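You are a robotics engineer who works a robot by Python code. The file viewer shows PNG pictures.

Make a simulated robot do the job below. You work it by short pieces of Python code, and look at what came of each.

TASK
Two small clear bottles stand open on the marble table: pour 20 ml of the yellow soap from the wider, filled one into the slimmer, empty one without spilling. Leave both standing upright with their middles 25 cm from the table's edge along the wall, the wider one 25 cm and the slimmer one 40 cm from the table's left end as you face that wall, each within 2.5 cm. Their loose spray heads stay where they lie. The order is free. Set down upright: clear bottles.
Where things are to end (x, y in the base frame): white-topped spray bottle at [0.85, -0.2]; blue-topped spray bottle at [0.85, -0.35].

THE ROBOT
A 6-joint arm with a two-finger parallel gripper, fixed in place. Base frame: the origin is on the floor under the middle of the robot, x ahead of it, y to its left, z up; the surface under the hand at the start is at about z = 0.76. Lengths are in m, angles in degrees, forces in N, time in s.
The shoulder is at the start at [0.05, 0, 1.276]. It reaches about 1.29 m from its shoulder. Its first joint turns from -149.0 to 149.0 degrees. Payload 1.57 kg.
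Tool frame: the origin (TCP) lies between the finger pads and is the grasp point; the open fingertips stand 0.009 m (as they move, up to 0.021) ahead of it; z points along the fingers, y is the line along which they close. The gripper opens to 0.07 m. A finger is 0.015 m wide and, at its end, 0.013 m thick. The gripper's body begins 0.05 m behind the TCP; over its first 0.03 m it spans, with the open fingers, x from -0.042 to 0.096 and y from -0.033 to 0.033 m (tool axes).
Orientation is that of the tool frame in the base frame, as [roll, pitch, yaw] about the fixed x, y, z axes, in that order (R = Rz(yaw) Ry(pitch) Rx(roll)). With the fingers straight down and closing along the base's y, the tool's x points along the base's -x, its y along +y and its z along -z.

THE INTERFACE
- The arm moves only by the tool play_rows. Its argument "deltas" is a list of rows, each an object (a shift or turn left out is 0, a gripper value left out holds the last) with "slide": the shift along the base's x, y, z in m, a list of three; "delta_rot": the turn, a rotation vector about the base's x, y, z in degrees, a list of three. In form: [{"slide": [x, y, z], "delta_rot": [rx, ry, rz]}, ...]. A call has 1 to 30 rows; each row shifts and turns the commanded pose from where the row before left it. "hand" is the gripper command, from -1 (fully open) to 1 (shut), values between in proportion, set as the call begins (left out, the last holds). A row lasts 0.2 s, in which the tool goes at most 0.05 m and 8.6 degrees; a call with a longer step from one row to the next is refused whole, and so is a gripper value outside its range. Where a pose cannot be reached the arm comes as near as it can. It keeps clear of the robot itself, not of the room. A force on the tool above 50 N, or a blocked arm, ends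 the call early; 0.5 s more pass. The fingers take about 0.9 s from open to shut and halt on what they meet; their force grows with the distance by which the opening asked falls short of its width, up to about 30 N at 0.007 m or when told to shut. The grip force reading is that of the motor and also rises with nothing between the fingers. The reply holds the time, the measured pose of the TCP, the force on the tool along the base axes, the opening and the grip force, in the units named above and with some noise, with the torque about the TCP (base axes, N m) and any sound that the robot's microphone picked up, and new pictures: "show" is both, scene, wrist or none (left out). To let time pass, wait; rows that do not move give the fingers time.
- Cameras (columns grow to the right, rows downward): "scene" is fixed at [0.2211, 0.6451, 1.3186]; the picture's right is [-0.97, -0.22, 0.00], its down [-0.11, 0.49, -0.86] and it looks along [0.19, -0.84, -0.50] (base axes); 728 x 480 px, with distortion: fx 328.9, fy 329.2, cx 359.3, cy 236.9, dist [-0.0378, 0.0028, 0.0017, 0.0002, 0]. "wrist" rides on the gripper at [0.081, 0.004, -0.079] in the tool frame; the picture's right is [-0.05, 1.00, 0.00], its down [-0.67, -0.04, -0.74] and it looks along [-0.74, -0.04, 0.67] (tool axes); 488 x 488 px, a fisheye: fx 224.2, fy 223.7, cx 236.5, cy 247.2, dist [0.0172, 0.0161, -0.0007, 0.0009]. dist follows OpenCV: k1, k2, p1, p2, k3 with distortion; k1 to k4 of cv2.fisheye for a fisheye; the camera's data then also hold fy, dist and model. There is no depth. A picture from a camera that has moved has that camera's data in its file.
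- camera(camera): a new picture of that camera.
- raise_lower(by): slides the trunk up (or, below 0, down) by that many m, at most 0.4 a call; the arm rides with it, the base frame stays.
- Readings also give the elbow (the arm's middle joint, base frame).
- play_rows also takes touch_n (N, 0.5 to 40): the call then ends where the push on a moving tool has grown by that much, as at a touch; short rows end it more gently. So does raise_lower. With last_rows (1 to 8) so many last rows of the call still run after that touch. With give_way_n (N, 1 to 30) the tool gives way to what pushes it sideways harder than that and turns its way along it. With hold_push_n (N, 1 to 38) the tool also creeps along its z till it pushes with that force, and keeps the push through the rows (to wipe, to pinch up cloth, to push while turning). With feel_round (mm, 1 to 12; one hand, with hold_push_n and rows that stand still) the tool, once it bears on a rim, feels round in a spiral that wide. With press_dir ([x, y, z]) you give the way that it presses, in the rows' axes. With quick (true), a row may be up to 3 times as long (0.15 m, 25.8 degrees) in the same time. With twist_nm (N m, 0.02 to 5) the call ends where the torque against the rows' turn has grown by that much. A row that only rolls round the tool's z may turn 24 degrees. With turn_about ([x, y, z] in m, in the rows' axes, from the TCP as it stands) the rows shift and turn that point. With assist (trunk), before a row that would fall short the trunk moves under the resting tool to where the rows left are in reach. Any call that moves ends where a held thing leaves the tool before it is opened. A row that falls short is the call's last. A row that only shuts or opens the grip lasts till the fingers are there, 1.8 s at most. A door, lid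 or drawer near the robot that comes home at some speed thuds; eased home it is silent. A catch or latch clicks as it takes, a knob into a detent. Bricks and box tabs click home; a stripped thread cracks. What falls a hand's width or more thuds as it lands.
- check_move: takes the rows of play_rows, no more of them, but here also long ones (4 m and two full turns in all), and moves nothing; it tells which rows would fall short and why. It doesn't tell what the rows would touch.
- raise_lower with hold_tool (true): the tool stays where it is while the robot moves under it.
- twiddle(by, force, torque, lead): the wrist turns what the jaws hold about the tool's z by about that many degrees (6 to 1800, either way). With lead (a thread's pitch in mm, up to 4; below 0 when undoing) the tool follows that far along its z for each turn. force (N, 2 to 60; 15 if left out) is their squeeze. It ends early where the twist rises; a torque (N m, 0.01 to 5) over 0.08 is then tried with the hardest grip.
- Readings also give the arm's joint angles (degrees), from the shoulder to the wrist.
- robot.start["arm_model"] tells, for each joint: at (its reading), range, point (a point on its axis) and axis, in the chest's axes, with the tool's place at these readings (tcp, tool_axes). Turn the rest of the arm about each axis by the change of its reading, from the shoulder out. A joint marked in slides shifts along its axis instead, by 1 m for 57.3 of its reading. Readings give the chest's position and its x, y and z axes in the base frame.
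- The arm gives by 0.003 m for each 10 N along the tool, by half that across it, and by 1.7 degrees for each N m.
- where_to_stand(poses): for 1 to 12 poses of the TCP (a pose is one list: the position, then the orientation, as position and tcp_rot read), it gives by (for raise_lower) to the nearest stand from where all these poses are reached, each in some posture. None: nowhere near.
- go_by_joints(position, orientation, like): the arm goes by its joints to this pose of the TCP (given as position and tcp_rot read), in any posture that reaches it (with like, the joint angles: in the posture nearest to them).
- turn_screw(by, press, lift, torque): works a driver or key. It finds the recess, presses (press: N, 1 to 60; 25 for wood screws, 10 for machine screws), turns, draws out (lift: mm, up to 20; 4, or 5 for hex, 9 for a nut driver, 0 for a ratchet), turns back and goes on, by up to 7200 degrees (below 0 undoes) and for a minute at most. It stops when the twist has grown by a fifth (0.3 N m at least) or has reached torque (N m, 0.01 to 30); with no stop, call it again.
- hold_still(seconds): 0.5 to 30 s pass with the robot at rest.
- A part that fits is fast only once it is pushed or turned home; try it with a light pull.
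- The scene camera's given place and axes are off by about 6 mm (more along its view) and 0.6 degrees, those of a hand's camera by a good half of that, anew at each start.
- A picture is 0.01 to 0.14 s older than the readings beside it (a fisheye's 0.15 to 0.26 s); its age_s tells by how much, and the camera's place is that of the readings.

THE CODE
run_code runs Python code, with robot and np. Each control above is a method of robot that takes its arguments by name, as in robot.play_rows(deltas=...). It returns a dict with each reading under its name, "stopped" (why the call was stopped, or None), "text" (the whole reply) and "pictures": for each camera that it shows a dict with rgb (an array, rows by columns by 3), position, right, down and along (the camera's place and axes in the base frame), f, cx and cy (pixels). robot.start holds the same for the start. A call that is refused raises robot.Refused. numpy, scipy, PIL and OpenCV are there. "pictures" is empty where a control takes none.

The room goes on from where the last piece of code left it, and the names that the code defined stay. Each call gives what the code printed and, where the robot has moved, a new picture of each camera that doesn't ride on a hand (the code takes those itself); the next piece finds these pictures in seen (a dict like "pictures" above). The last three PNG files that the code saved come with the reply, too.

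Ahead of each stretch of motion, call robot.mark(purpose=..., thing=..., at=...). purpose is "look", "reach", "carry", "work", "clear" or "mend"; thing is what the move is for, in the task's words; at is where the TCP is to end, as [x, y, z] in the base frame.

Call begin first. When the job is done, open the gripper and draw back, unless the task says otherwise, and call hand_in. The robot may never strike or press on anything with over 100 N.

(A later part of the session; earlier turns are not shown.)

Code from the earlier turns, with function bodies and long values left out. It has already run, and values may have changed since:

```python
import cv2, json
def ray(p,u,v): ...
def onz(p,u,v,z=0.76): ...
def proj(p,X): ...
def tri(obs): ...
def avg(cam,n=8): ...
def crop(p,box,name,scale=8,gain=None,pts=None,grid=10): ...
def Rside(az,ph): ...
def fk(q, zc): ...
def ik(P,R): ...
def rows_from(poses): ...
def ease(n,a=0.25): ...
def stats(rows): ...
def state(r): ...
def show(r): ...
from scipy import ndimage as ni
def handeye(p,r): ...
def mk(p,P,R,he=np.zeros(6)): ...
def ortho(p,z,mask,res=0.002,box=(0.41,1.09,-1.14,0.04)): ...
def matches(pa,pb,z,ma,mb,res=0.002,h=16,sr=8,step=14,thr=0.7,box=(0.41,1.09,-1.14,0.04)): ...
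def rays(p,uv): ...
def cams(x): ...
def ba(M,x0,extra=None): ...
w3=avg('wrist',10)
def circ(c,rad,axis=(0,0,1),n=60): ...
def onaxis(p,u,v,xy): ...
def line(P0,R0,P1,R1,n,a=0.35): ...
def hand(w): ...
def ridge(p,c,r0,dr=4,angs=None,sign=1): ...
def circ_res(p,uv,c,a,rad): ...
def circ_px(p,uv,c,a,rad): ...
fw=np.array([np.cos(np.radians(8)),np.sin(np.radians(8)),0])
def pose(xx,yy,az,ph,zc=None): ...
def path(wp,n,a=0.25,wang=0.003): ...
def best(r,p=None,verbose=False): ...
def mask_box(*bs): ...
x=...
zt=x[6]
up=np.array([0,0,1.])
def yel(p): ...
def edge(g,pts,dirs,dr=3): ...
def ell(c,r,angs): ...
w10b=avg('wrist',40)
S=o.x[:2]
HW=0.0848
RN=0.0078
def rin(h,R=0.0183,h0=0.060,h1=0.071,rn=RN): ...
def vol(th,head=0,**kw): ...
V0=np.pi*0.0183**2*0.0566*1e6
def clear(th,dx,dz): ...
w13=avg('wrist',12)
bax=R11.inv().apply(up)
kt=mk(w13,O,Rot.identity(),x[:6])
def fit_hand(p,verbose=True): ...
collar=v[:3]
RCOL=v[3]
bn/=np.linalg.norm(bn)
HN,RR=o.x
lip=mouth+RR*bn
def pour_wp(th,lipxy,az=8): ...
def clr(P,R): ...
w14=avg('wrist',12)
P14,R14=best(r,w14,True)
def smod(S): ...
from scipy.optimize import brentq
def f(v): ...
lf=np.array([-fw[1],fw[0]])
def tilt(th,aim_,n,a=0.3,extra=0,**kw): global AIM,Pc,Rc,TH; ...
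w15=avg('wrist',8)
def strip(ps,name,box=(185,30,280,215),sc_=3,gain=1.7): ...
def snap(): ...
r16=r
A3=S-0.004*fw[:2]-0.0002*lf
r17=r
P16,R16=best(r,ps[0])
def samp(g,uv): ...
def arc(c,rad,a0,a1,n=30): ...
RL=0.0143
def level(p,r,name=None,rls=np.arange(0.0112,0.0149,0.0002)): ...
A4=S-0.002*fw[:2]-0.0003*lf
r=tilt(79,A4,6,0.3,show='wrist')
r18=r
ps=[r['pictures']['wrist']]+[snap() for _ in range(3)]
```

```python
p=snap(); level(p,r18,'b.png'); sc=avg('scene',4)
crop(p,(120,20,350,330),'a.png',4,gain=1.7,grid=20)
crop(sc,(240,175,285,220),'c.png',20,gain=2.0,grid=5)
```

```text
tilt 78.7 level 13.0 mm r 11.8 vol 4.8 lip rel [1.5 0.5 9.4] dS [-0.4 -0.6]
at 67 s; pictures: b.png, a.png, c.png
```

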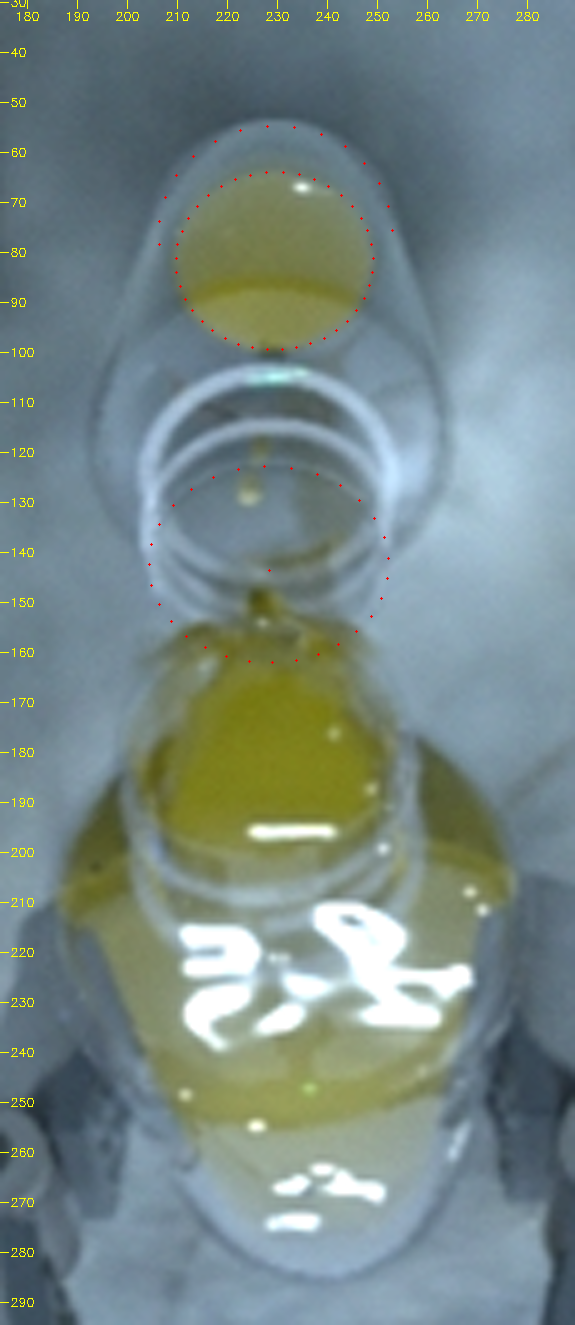

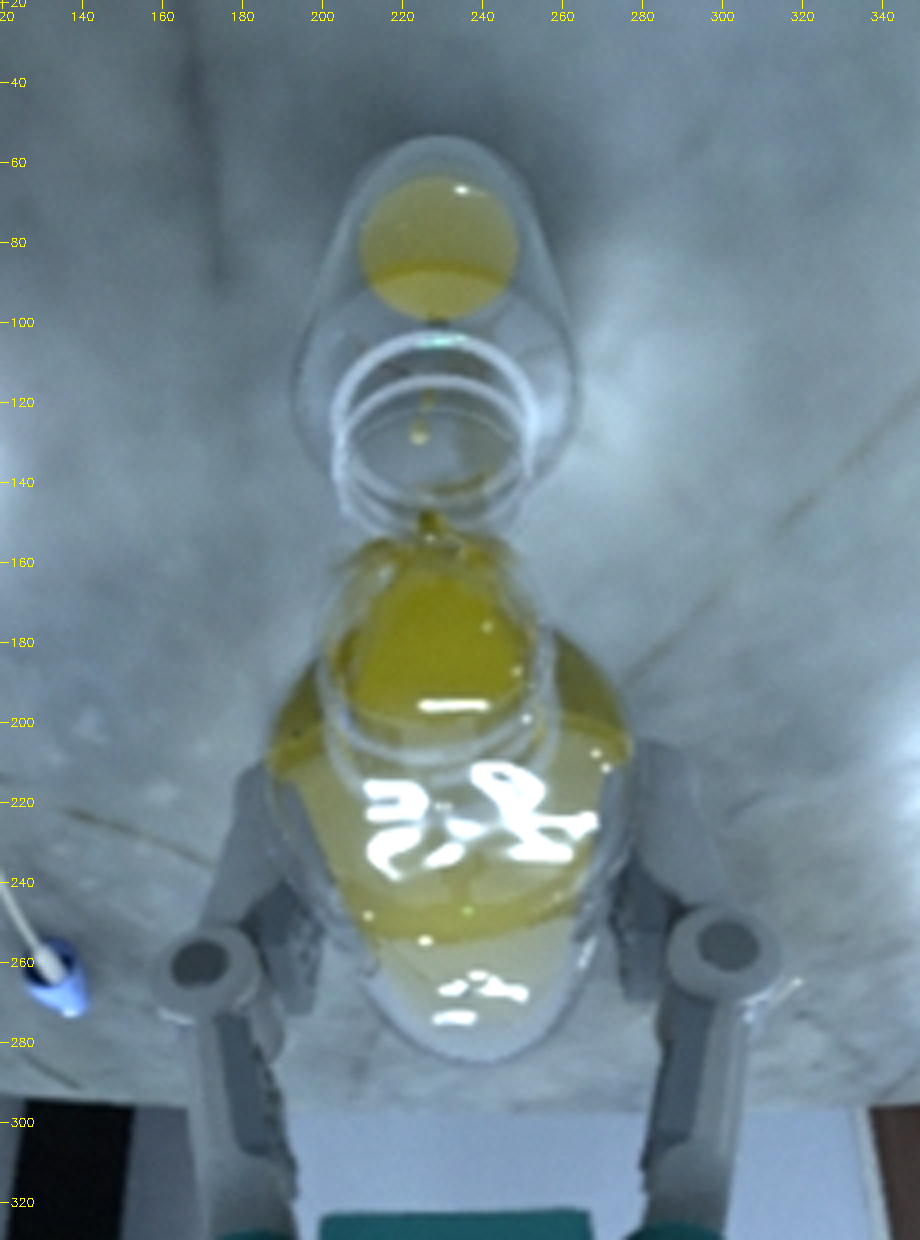

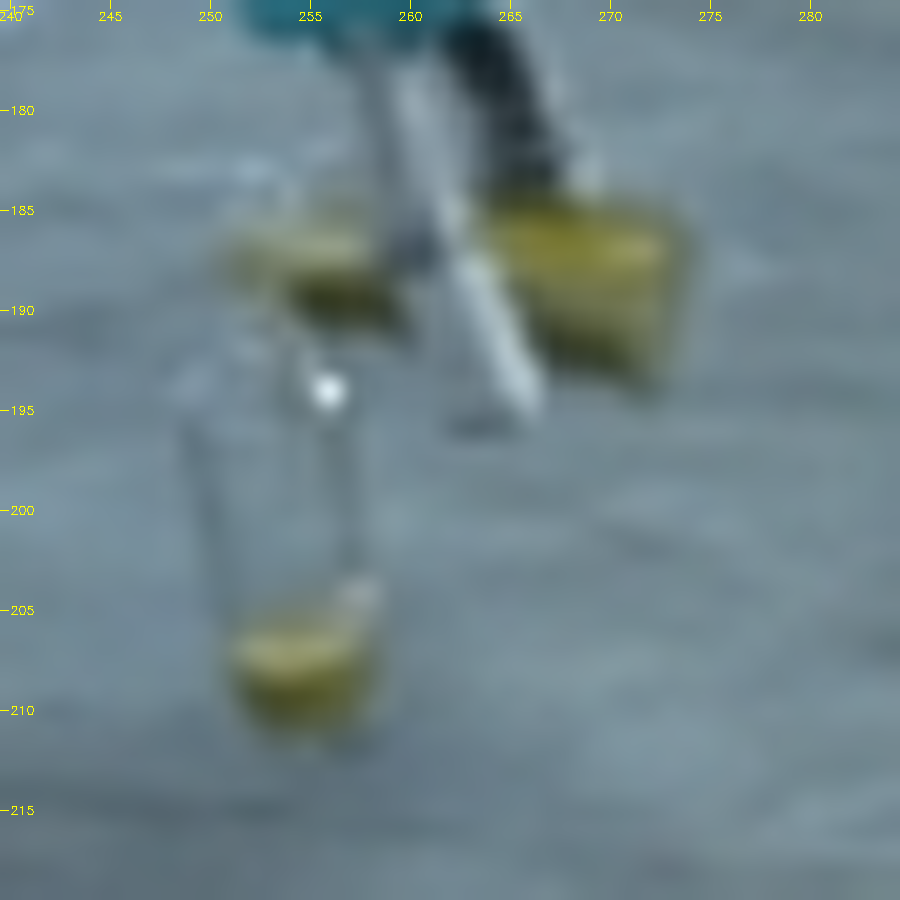

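```python
pa=avg('wrist',5); level(pa,r18)
def ymap(p,box,name,scale,pts=None):
    a=np.array(p['rgb'],float)+3; q=dict(p); y=ni.gaussian_filter(np.log((a[...,0]+a[...,1])/2/a[...,2]),0.6)
    bg=np.percentile(y[box[1]:box[3],box[0]:box[2]],15); t=np.sqrt(np.clip((y-bg+0.02)/0.9,0,1))
    q['rgb']=cv2.applyColorMap((t*255).astype(np.uint8),cv2.COLORMAP_TURBO)[...,::-1]; crop(q,box,name,scale,gain=1,pts=pts)
ymap(pa,(185,45,275,170),'a.png',8); ymap(w13,(170,145,295,295),'b.png',6); ymap(w10b,(190,72,280,205),'c.png',7)
```

```text
tilt 78.7 level 16.8 mm r 11.8 vol 6.5 lip rel [1.5 0.5 9.4] dS [-0.4 -0.6]
at 71 s; pictures: a.png, b.png, c.png
```

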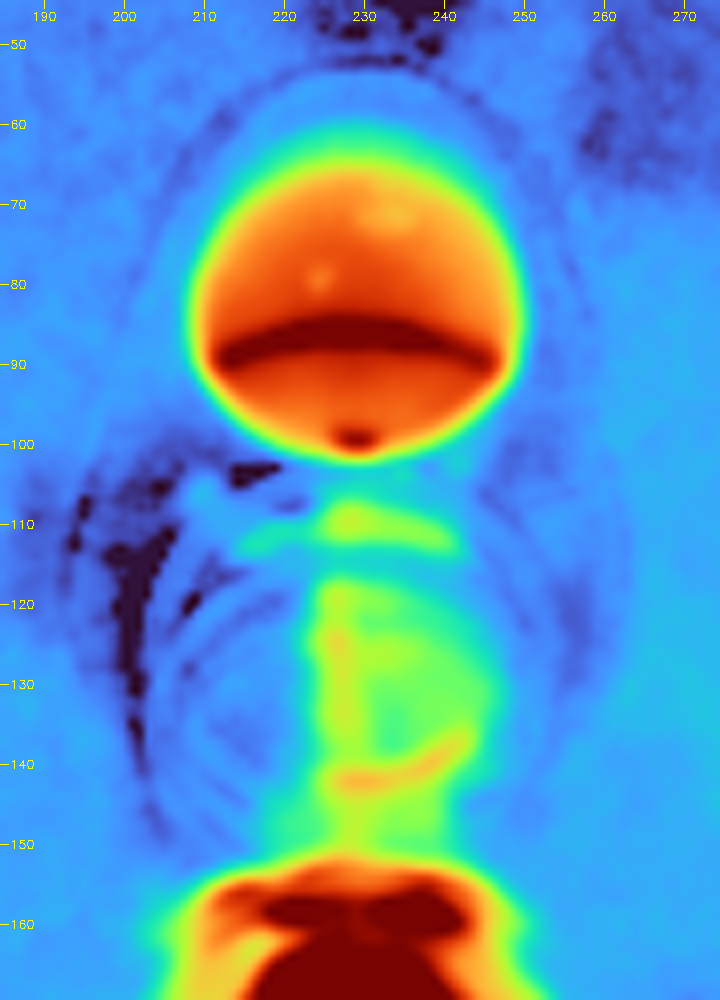

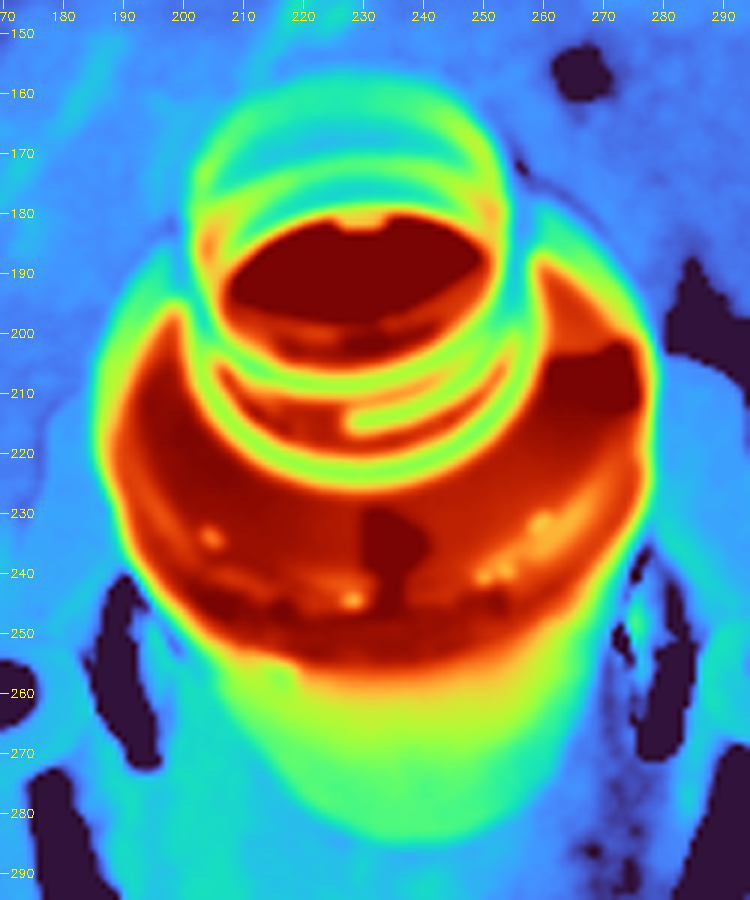

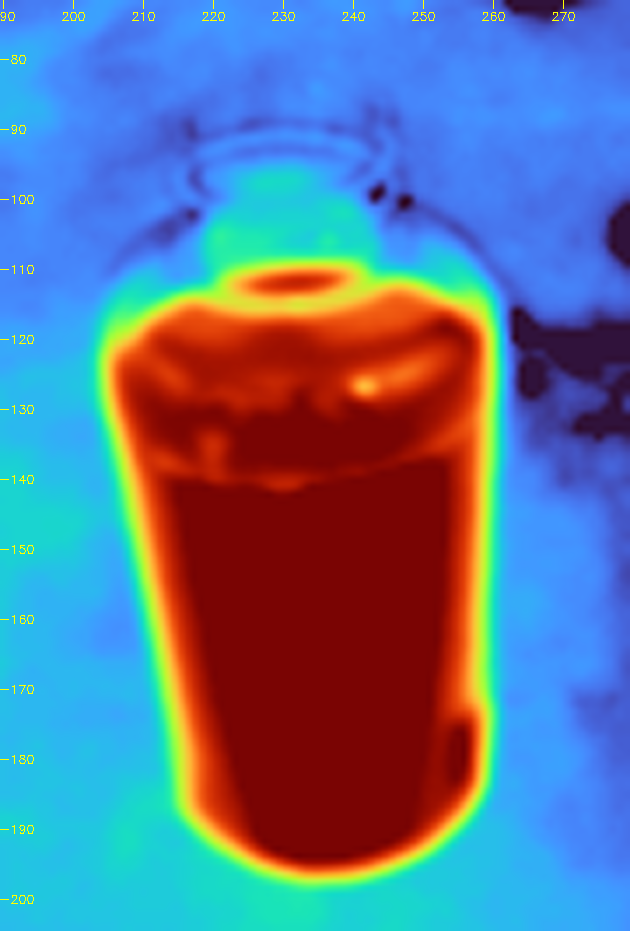

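```python
def surface(th,V):
    hd=brentq(lambda h:vol(th,h)-V,-0.03,0.02); t=np.radians(th)
    h=np.linspace(0.001,HW,60); r_=rin(h); u=RN+((h-HW)*np.cos(t)-hd)/np.sin(t); k=np.abs(u)<r_
    w_=np.sqrt(r_[k]**2-u[k]**2); c=collar+np.outer(h[k]-0.0715,bax)+np.outer(u[k],bn); ey=np.array([0,1.,0])
    return hd,np.vstack([c+np.outer(w_,ey),c-np.outer(w_,ey),c[0]+np.outer(np.linspace(-1,1,12)*w_[0],ey)])
hd,pt=surface(65.9,V0); print(hd); crop(w15,(175,145,290,295),'a.png',7,gain=1.9,pts=proj(kt,pt))
hd,pt=surface(78.7,V0-6.5); print(hd); crop(pa,(175,145,290,295),'b.png',7,gain=1.7,pts=proj(kt,pt))
hd,pt=surface(78.7,V0-12); print(hd); crop(pa,(175,145,290,295),'c.png',7,gain=1.7,pts=proj(kt,pt))
level(snap(),r18)
```

```text
-0.0013412315406088175
0.004737674719299235
0.002586888241559
tilt 78.7 level 17.8 mm r 11.6 vol 6.7 lip rel [1.5 0.5 9.4] dS [-0.4 -0.6]
at 73 s; pictures: a.png, b.png, c.png
```

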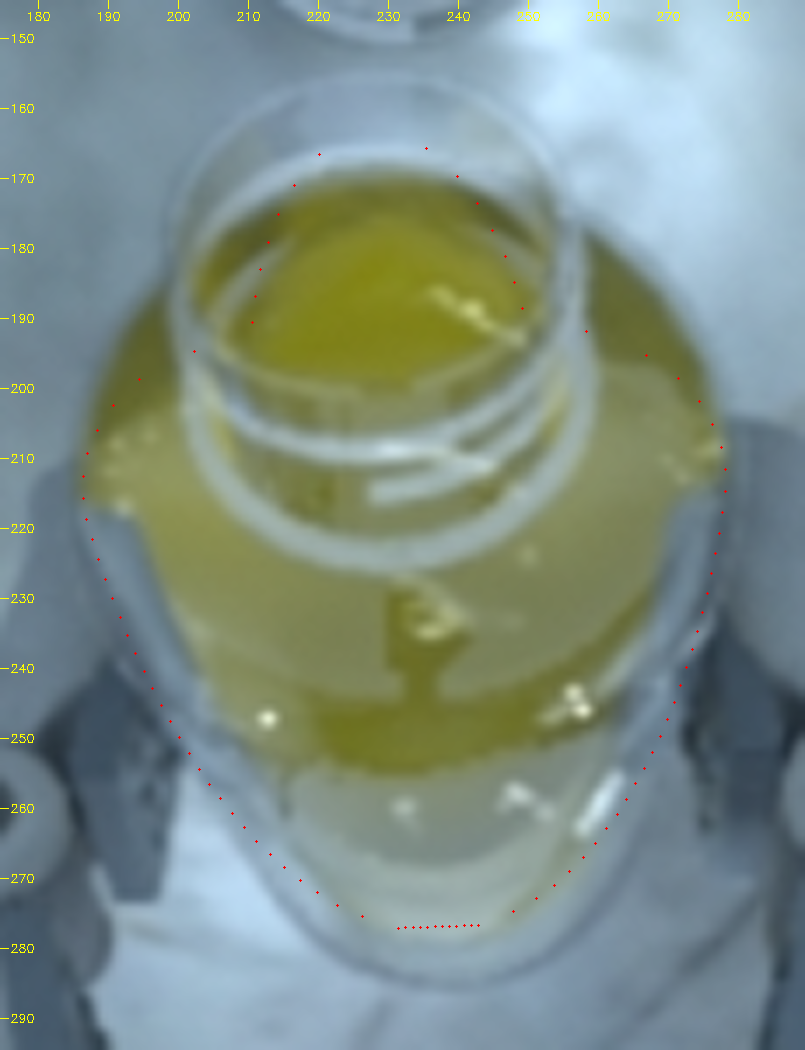

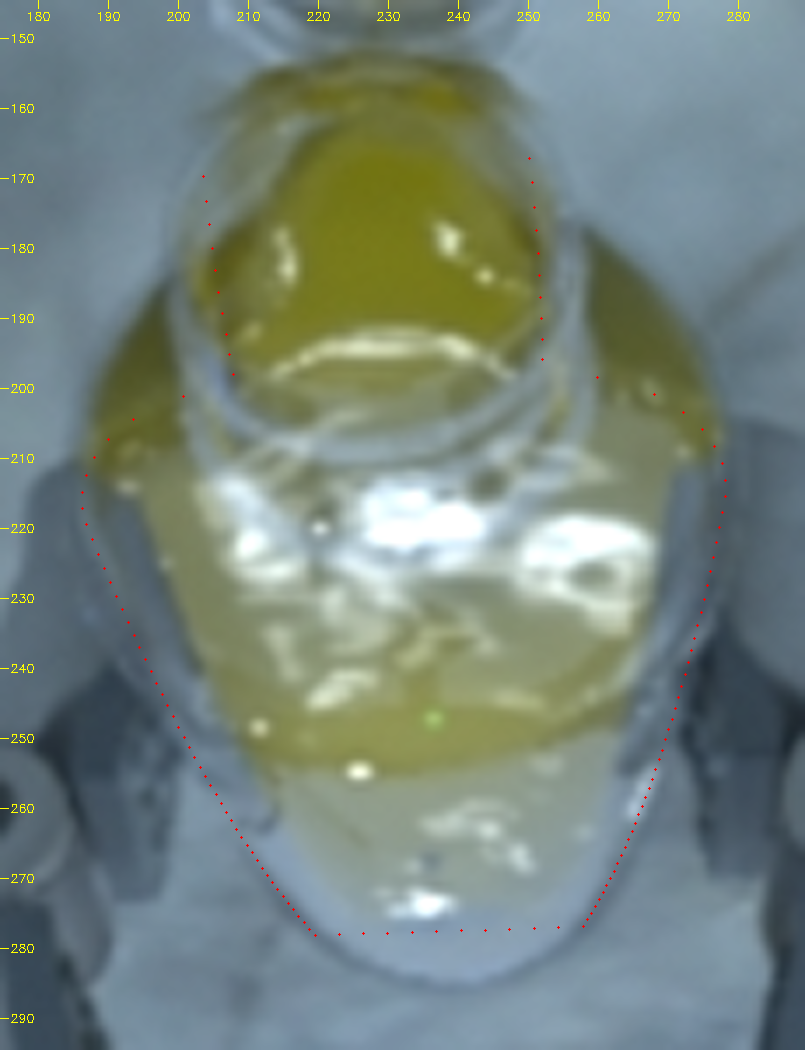

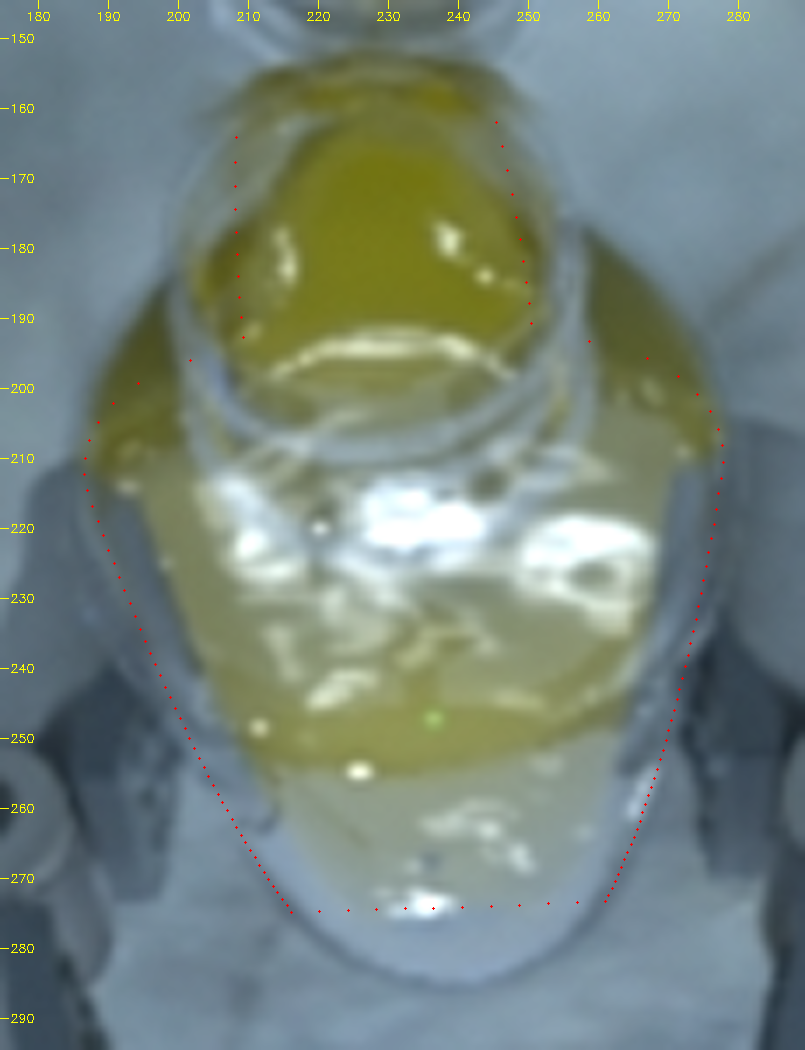

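```python
import time; t0=time.time()
r=robot.hold_still(seconds=12); show(r); r19=r; holds=[(12,r['mean force'])]
pb=avg('wrist',4); level(pb,r19,'b.png'); print(time.time()-t0)
ymap(pb,(175,45,290,295),'a.png',5)
```

```text
t: 87.8
position: [0.7952, -0.3564, 0.8546]
tcp_rot: [179.7, 11.5, 8.0]
wrist_force: [-0.2, -0.1, 0.2]
mean force: [-0.02, -0.02, -0.52]
moment: [-0.01, 0.01, 0.02]
gripper_width: 0.0363
finger_force: 16.7
joint angles: [24.2, 0.0, 10.8, 10.8, -6.4, -99.5, 147.2]
elbow: [0.7392, -0.3064, 1.038]
trunk travel left (down, up): [-0.532, 0.438]
chest position: [0.0006, 0.0003, 1.0363]
chest axes: [[1.0, 0.0, -0.0002], [0.0, 1.0, 0.0], [0.0002, 0.0, 1.0]]
tilt 78.7 level 20.5 mm r 11.8 vol 8.1 lip rel [1.7 0.5 9.4] dS [-0.6 -0.6]
77.26279258728027
at 89 s; pictures: scene, b.png, a.png
```

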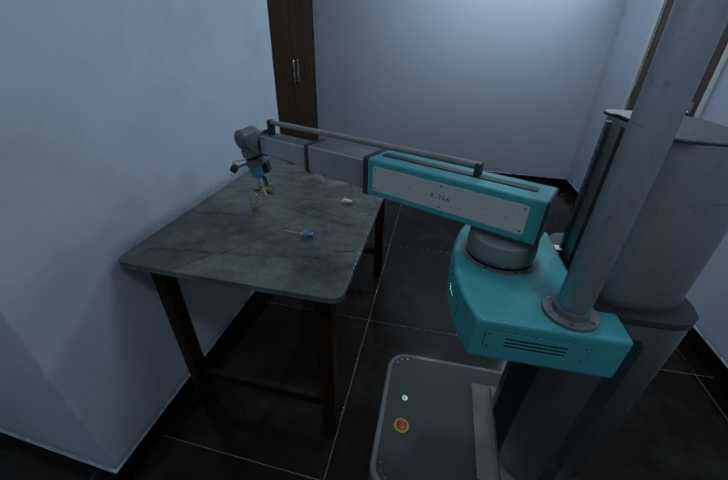

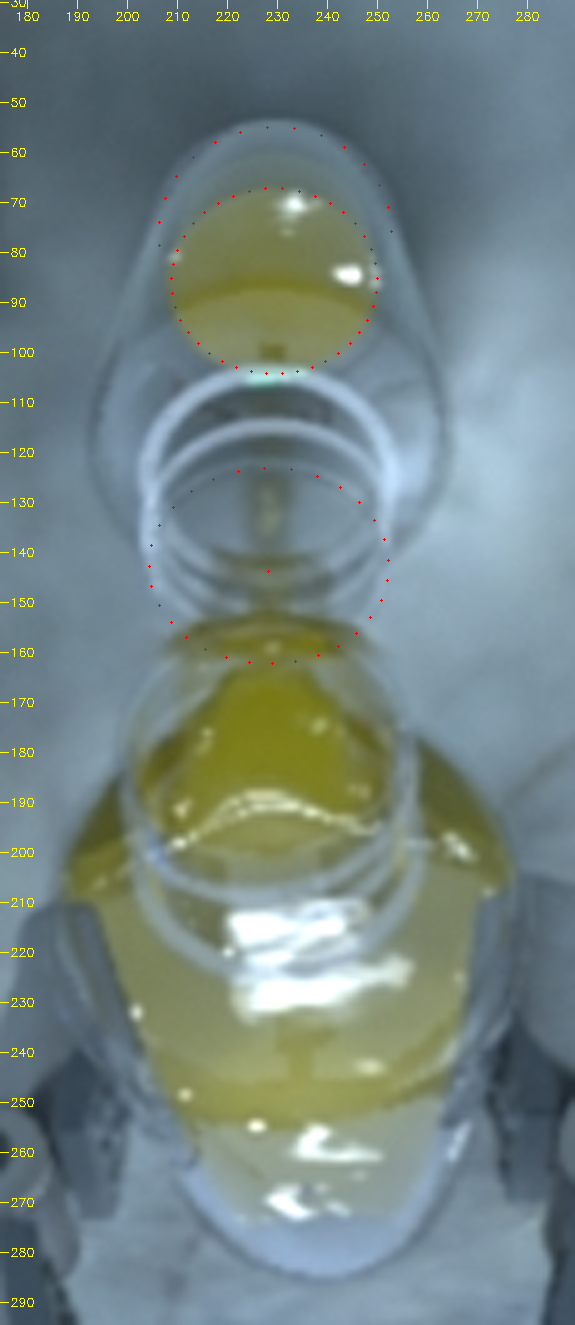

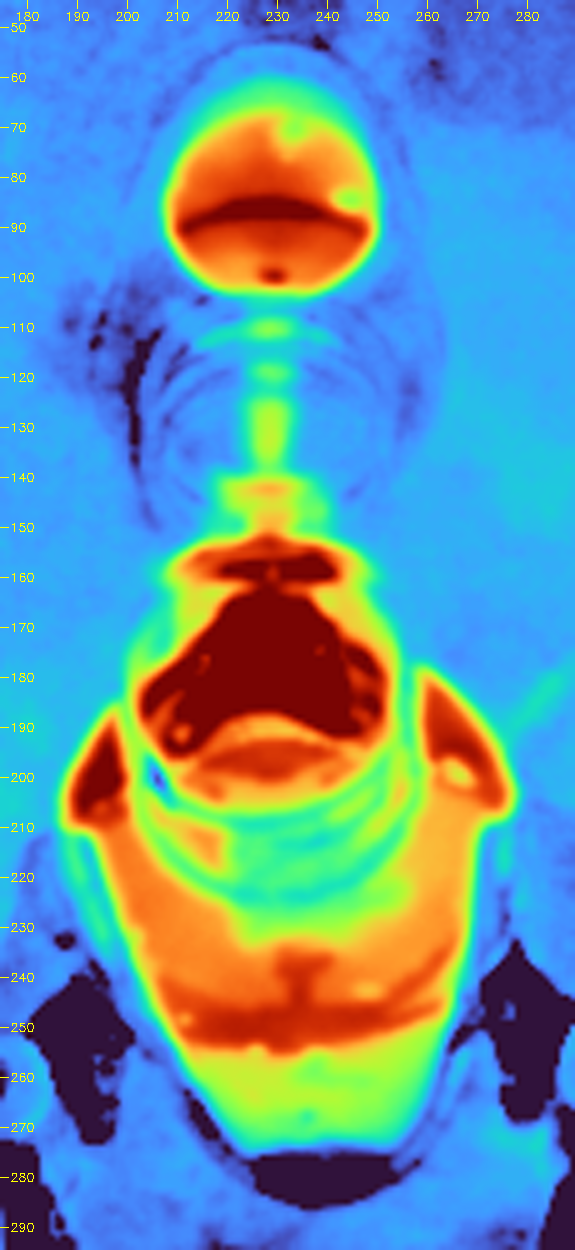

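```python
def volx(th,head,Rb,hs_,hb):
    h=np.linspace(hb,HW,1600); r_=np.where(h<hs_,Rb,rin(h,R=0.0184)); t=np.radians(th)
    u=RN+((h-HW)*np.cos(t)-head)/np.sin(t); c=np.clip(u/r_,-1,1)
    return np.trapezoid(r_**2*(np.arccos(c)-c*np.sqrt(1-c*c)),h)*1e6
def onplane(uv,th,head):
    t=np.radians(th); n=bax*np.cos(t)-bn*np.sin(t); p0=collar+(HW-0.0715)*bax+RN*bn+head*n
    d=ray(kt,*uv); X=kt['position']+d*((p0-kt['position'])@n)/(d@n); q=X-collar
    return np.round(np.array([q@bax+0.0715,q@bn,q[1]])*1e3,1)
Yb=ni.gaussian_filter(yel(pb),0.7)
for v_,ul,ur in((214,194,270),(220,197,268.5),(230,202,267),(245,209,264),(262,216,259),(270,220,256)):
    e=edge(Yb,[(ul,v_),(ur,v_)],np.array([[1.,0],[1,0]]),4); print(v_,[onplane(q,78.7,0.002) for q in e])
e=edge(Yb,[(u_,273) for u_ in range(224,254,4)],np.array([[0,1.]]*8),4); print(e[:,1].round(1))
for hd in(0.001,0.002,0.003): print(hd,onplane(e.mean(0),78.7,hd),onplane((190,210),78.7,hd),onplane((274,207.5),78.7,hd))
for nm,Rb,hs_,hb,Rs in(('A',.0155,.058,.001,.0118),('A3',.0155,.058,.003,.0118),('B',.0184,.06,.001,.0144)):
    h=np.linspace(hb,0.0576,500); V=np.trapezoid(np.pi*np.where(h<hs_,Rb,0.0184)**2,h)*1e6
    print(nm,'V0',V.round(1),'head66',round(1e3*brentq(lambda q:volx(65.9,q,Rb,hs_,hb)-V,-.02,.02),1),'head72.7',round(1e3*brentq(lambda q:volx(72.7,q,Rb,hs_,hb)-V,-.02,.02),1),'head now',round(1e3*brentq(lambda q:volx(78.7,q,Rb,hs_,hb)-V+np.pi*Rs**2*(0.0205-hb)*1e6,-.02,.02),1))
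ymap(w14,(175,145,290,295),'a.png',6); ymap(w15,(175,145,290,295),'b.png',6); crop(w14,(175,145,290,295),'c.png',6,gain=1.9,pts=proj(kt,surface(52,V0)[1]))
```

```text
214 [array([ 59.9,   0.8, -15.3]), array([57.8,  0.4, 15.1])]
220 [array([ 55.9,  -0. , -15.4]), array([53.8, -0.4, 15.1])]
230 [array([ 48.7,  -1.5, -15.5]), array([46.6, -1.9, 15.2])]
245 [array([ 35.9,  -4. , -14.7]), array([33.8, -4.4, 14.4])]
262 [array([ 17.4,  -7.7, -12.6]), array([15.4, -8.1, 12.8])]
270 [array([  6.6,  -9.9, -11.5]), array([  4.9, -10.2,  10.7])]
[274.3 273.9 273.2 272.5 271.8 272.  272.7 273.3]
0.001 [ -1.  -10.4  -0.5] [ 61.2   2.1 -17. ] [60.4  1.9 16.9]
0.002 [  1.4 -10.9  -0.4] [ 62.5   1.3 -16.6] [61.8  1.2 16.7]
0.003 [  3.8 -11.4  -0.3] [ 63.9   0.6 -16.3] [63.1  0.4 16.5]
A V0 42.7 head66 -3.3 head72.7 1.0 head now 1.3
A3 V0 41.2 head66 -3.3 head72.7 1.0 head now 1.6
B V0 60.2 head66 -1.3 head72.7 3.1 head now 2.4
at 89 s; pictures: a.png, b.png, c.png
```

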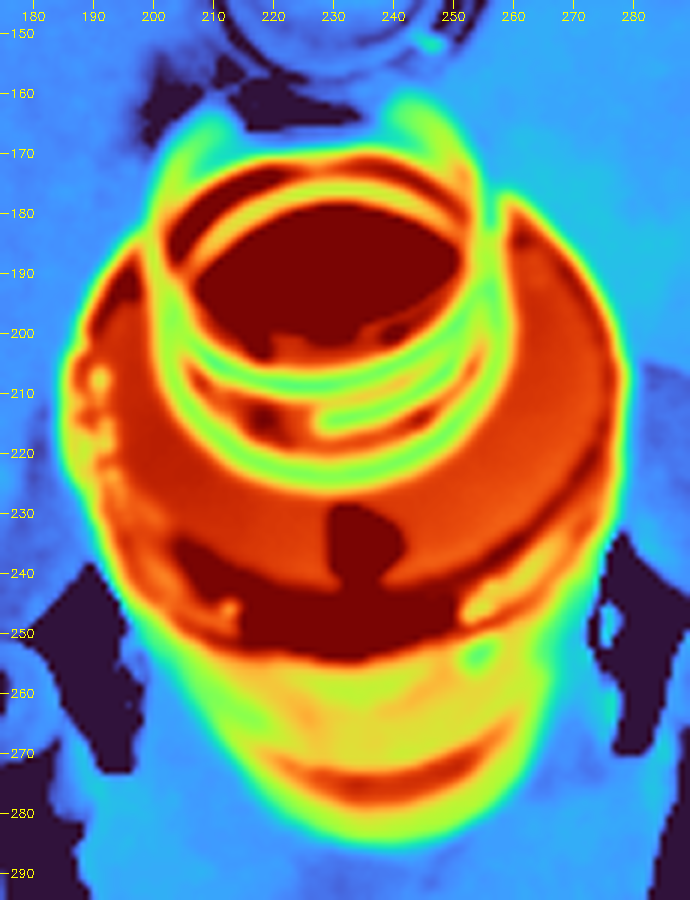

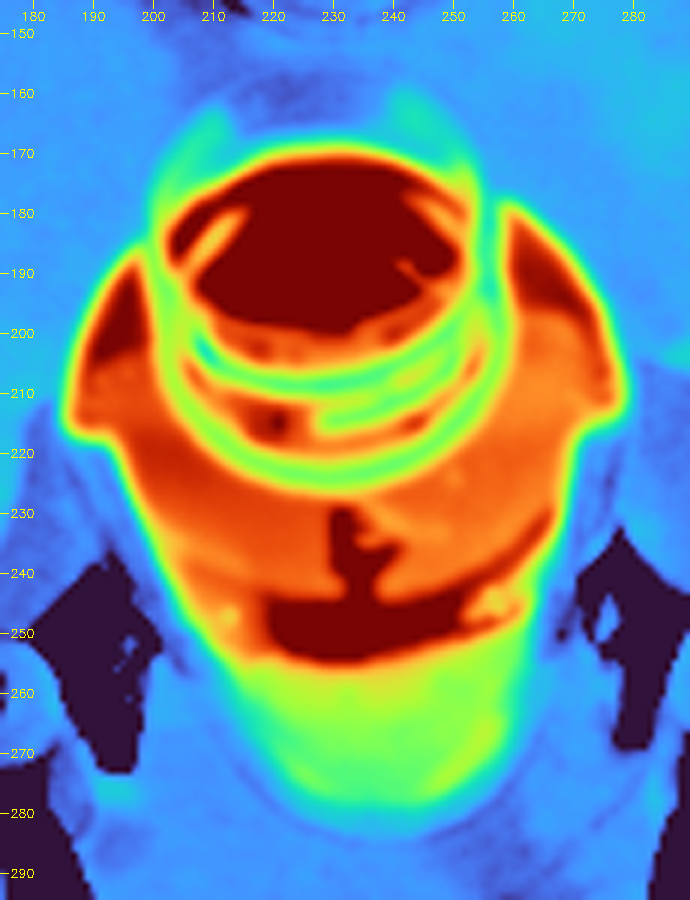

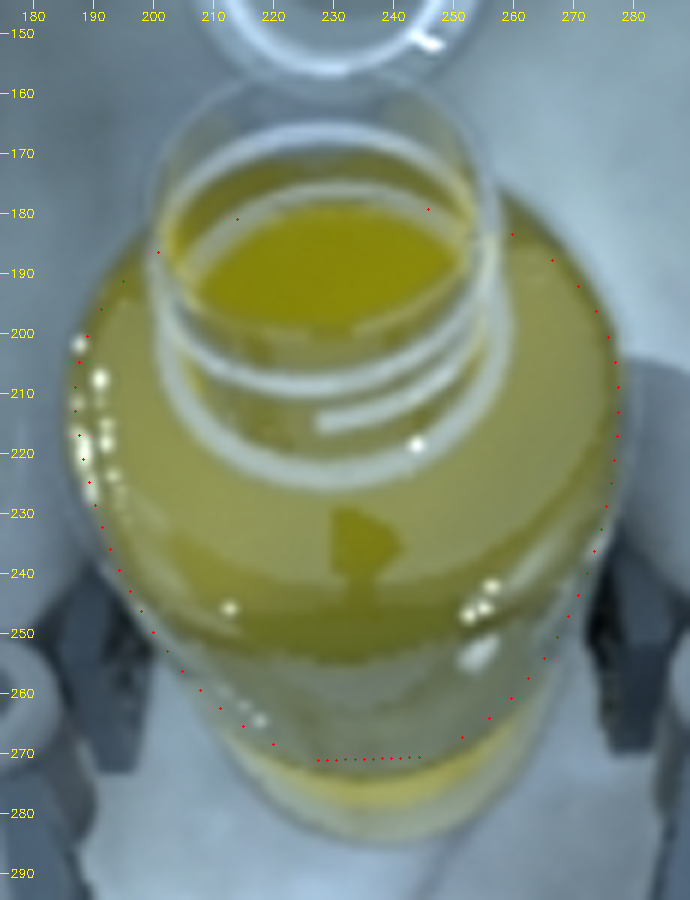

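```python
def notch(p):
    a=np.array(p['rgb'],float)+3; y=ni.gaussian_filter(np.log((a[...,0]+a[...,1])/2/a[...,2]),0.8); out=[]
    for us in((189,190,191),(273,274,275)):
        pr=y[195:225][:,us].mean(1); g=-np.gradient(pr); k=g.argmax(); kk=np.arange(max(k-3,0),min(k+4,30)); w_=np.clip(g[kk],0,None)**2
        out.append((np.mean(us),195+(kk*w_).sum()/w_.sum()))
    return out
def u_at(uv,h):
    d=ray(kt,*uv); p0=collar+(h-0.0715)*bax; X=kt['position']+d*((p0-kt['position'])@bax)/(d@bax); return (X-p0)@bn
def head_from(u,h,th): t=np.radians(th); return (h-HW)*np.cos(t)-(u-RN)*np.sin(t)
def rear(p):
    Yy=ni.gaussian_filter(yel(p),0.8); pr=Yy[260:286,226:250].mean(1); g=-np.gradient(pr); k=g.argmax(); kk=np.arange(max(k-3,0),min(k+4,26)); w_=np.clip(g[kk],0,None)**2
    return 260+(kk*w_).sum()/w_.sum()
def report(p,th,lv):
    n=notch(p); hd=np.mean([head_from(u_at(q,0.062),0.062,th) for q in n]); rv=rear(p); h2=head_from(u_at((238,rv),0.002),0.002,th)
    s_='th %.1f lv %.1f notch %.1f %.1f head %.2f rear %.1f head %.2f'%(th,lv*1e3,n[0][1],n[1][1],hd*1e3,rv,h2*1e3)
    for Rb,Rs in((.0153,.0118),(.0184,.0144)): s_+='  | tot %.1f %.1f'%tuple(volx(th,q,Rb,.062,.002)+np.pi*Rs**2*max(lv-.002,0)*1e6 for q in(hd,h2))
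    print(s_)
l17=level(r17['pictures']['wrist'],r17); l18=level(ps[0],r18)
data=[(w15,65.9,0),(r16['pictures']['wrist'],72.7,0),(r17['pictures']['wrist'],76.2,l17),(ps[1],78.7,.0108),(ps[2],78.7,.011),(ps[3],78.7,.0112),(p,78.7,.013),(pa,78.7,.0168),(pb,78.7,.0205)]
for d in data: report(*d)
strip([d[0] for d in data[:3]+data[5:]],'a.png',box=(180,145,285,290),sc_=2)
```

```text
tilt 76.2 level 3.3 mm r 11.8 vol 0.5 lip rel [-0.5  0.9 11.2] dS [-1.4 -0.8]
tilt 78.7 level 12.0 mm r 11.6 vol 4.2 lip rel [0.9 0.3 9.4] dS [ 0.2 -0.4]
th 65.9 lv 0.0 notch 217.0 214.1 head -0.60 rear 278.4 head -13.45  | tot 43.9 24.1  | tot 60.3 34.4
th 72.7 lv 0.0 notch 222.7 215.1 head 3.73 rear 277.7 head -3.78  | tot 44.8 31.8  | tot 60.4 43.6
th 76.2 lv 3.3 notch 216.1 218.1 head 4.49 rear 267.4 head -4.99  | tot 43.1 24.0  | tot 57.5 34.1
th 78.7 lv 10.8 notch 212.6 213.4 head 3.75 rear 277.2 head 4.92  | tot 41.5 43.9  | tot 55.8 58.7
th 78.7 lv 11.0 notch 207.6 214.0 head 2.77 rear 276.8 head 4.68  | tot 39.5 43.5  | tot 53.4 58.3
th 78.7 lv 11.2 notch 206.6 213.7 head 2.45 rear 276.3 head 4.32  | tot 38.9 42.8  | tot 52.7 57.5
th 78.7 lv 13.0 notch 213.3 210.2 head 3.24 rear 273.3 head 2.48  | tot 41.4 39.7  | tot 55.9 54.0
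th 78.7 lv 16.8 notch 212.9 209.9 head 3.07 rear 273.8 head 2.78  | tot 42.6 42.0  | tot 58.0 57.2
th 78.7 lv 20.5 notch 209.6 207.3 head 1.75 rear 272.8 head 2.11  | tot 41.4 42.2  | tot 57.0 57.9
at 89 s; pictures: a.png
```

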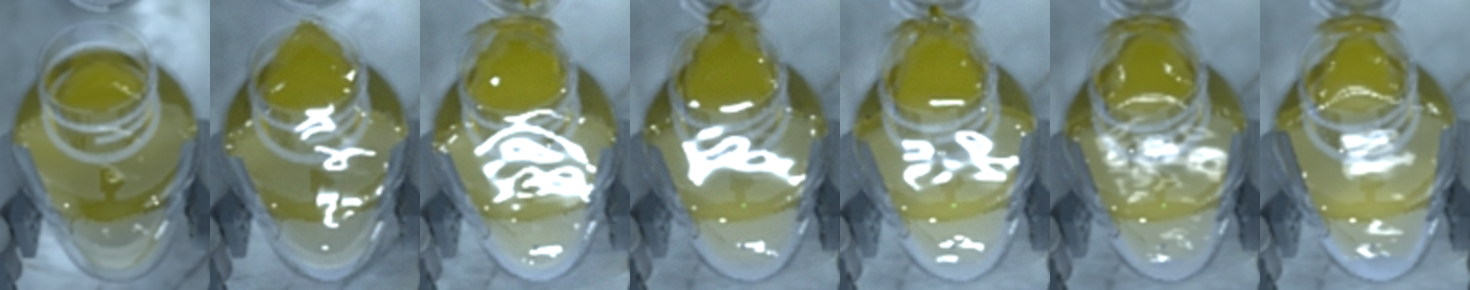

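```python
for nm,q in(('w13',w13),('w14',w14)):
    a=np.array(q['rgb'],float)
    print(nm)
    for v_ in range(252,290): 
        u0=int(round(232+(v_-252)*0.17)); print(v_,a[v_,u0-3:u0+4].mean(0).round(0),end=' ; ')
    print()
crop(w14,(178,160,286,235),'a.png',10,gain=2.0,grid=5)
crop(w13,(178,160,286,290),'b.png',8,gain=1.8,grid=5)
sc=avg('scene',3); crop(sc,(235,175,295,225),'c.png',16,gain=2.0,grid=5)
print(np.degrees(np.arccos(R14.apply(bax)[2])))
```

```text
w13
252 [80. 83. 41.] ; 253 [79. 81. 41.] ; 254 [76. 78. 40.] ; 255 [73. 75. 41.] ; 256 [72. 75. 45.] ; 257 [71. 74. 49.] ; 258 [70. 74. 52.] ; 259 [68. 73. 54.] ; 260 [65. 70. 55.] ; 261 [62. 67. 55.] ; 262 [60. 66. 56.] ; 263 [60. 66. 57.] ; 264 [59. 66. 58.] ; 265 [59. 66. 59.] ; 266 [59. 66. 60.] ; 267 [59. 67. 61.] ; 268 [60. 67. 63.] ; 269 [60. 68. 64.] ; 270 [60. 68. 65.] ; 271 [61. 69. 66.] ; 272 [61. 69. 67.] ; 273 [62. 70. 68.] ; 274 [62. 71. 69.] ; 275 [63. 71. 70.] ; 276 [63. 72. 71.] ; 277 [64. 73. 72.] ; 278 [65. 74. 72.] ; 279 [65. 74. 73.] ; 280 [66. 74. 74.] ; 281 [66. 75. 74.] ; 282 [66. 75. 75.] ; 283 [67. 75. 75.] ; 284 [65. 74. 75.] ; 285 [61. 69. 72.] ; 286 [55. 63. 68.] ; 287 [50. 59. 64.] ; 288 [49. 58. 62.] ; 289 [49. 57. 61.] ; 
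w14
252 [52. 55. 20.] ; 253 [50. 54. 20.] ; 254 [49. 52. 22.] ; 255 [51. 55. 32.] ; 256 [57. 62. 46.] ; 257 [58. 64. 53.] ; 258 [58. 64. 56.] ; 259 [58. 64. 57.] ; 260 [58. 65. 58.] ; 261 [58. 65. 57.] ; 262 [58. 64. 55.] ; 263 [56. 63. 53.] ; 264 [57. 63. 52.] ; 265 [59. 65. 54.] ; 266 [59. 66. 55.] ; 267 [59. 65. 55.] ; 268 [58. 64. 53.] ; 269 [57. 63. 52.] ; 270 [57. 63. 53.] ; 271 [58. 64. 54.] ; 272 [59. 65. 53.] ; 273 [60. 65. 48.] ; 274 [63. 67. 41.] ; 275 [73. 76. 44.] ; 276 [84. 86. 51.] ; 277 [85. 88. 53.] ; 278 [83. 86. 56.] ; 279 [79. 83. 61.] ; 280 [75. 81. 66.] ; 281 [75. 82. 70.] ; 282 [75. 83. 73.] ; 283 [76. 83. 75.] ; 284 [75. 84. 79.] ; 285 [72. 82. 83.] ; 286 [73. 84. 90.] ; 287 [ 78.  91. 100.] ; 288 [ 80.  93. 104.] ; 289 [ 80.  94. 105.] ; 
51.939309880740986
at 92 s; pictures: a.png, b.png, c.png
```

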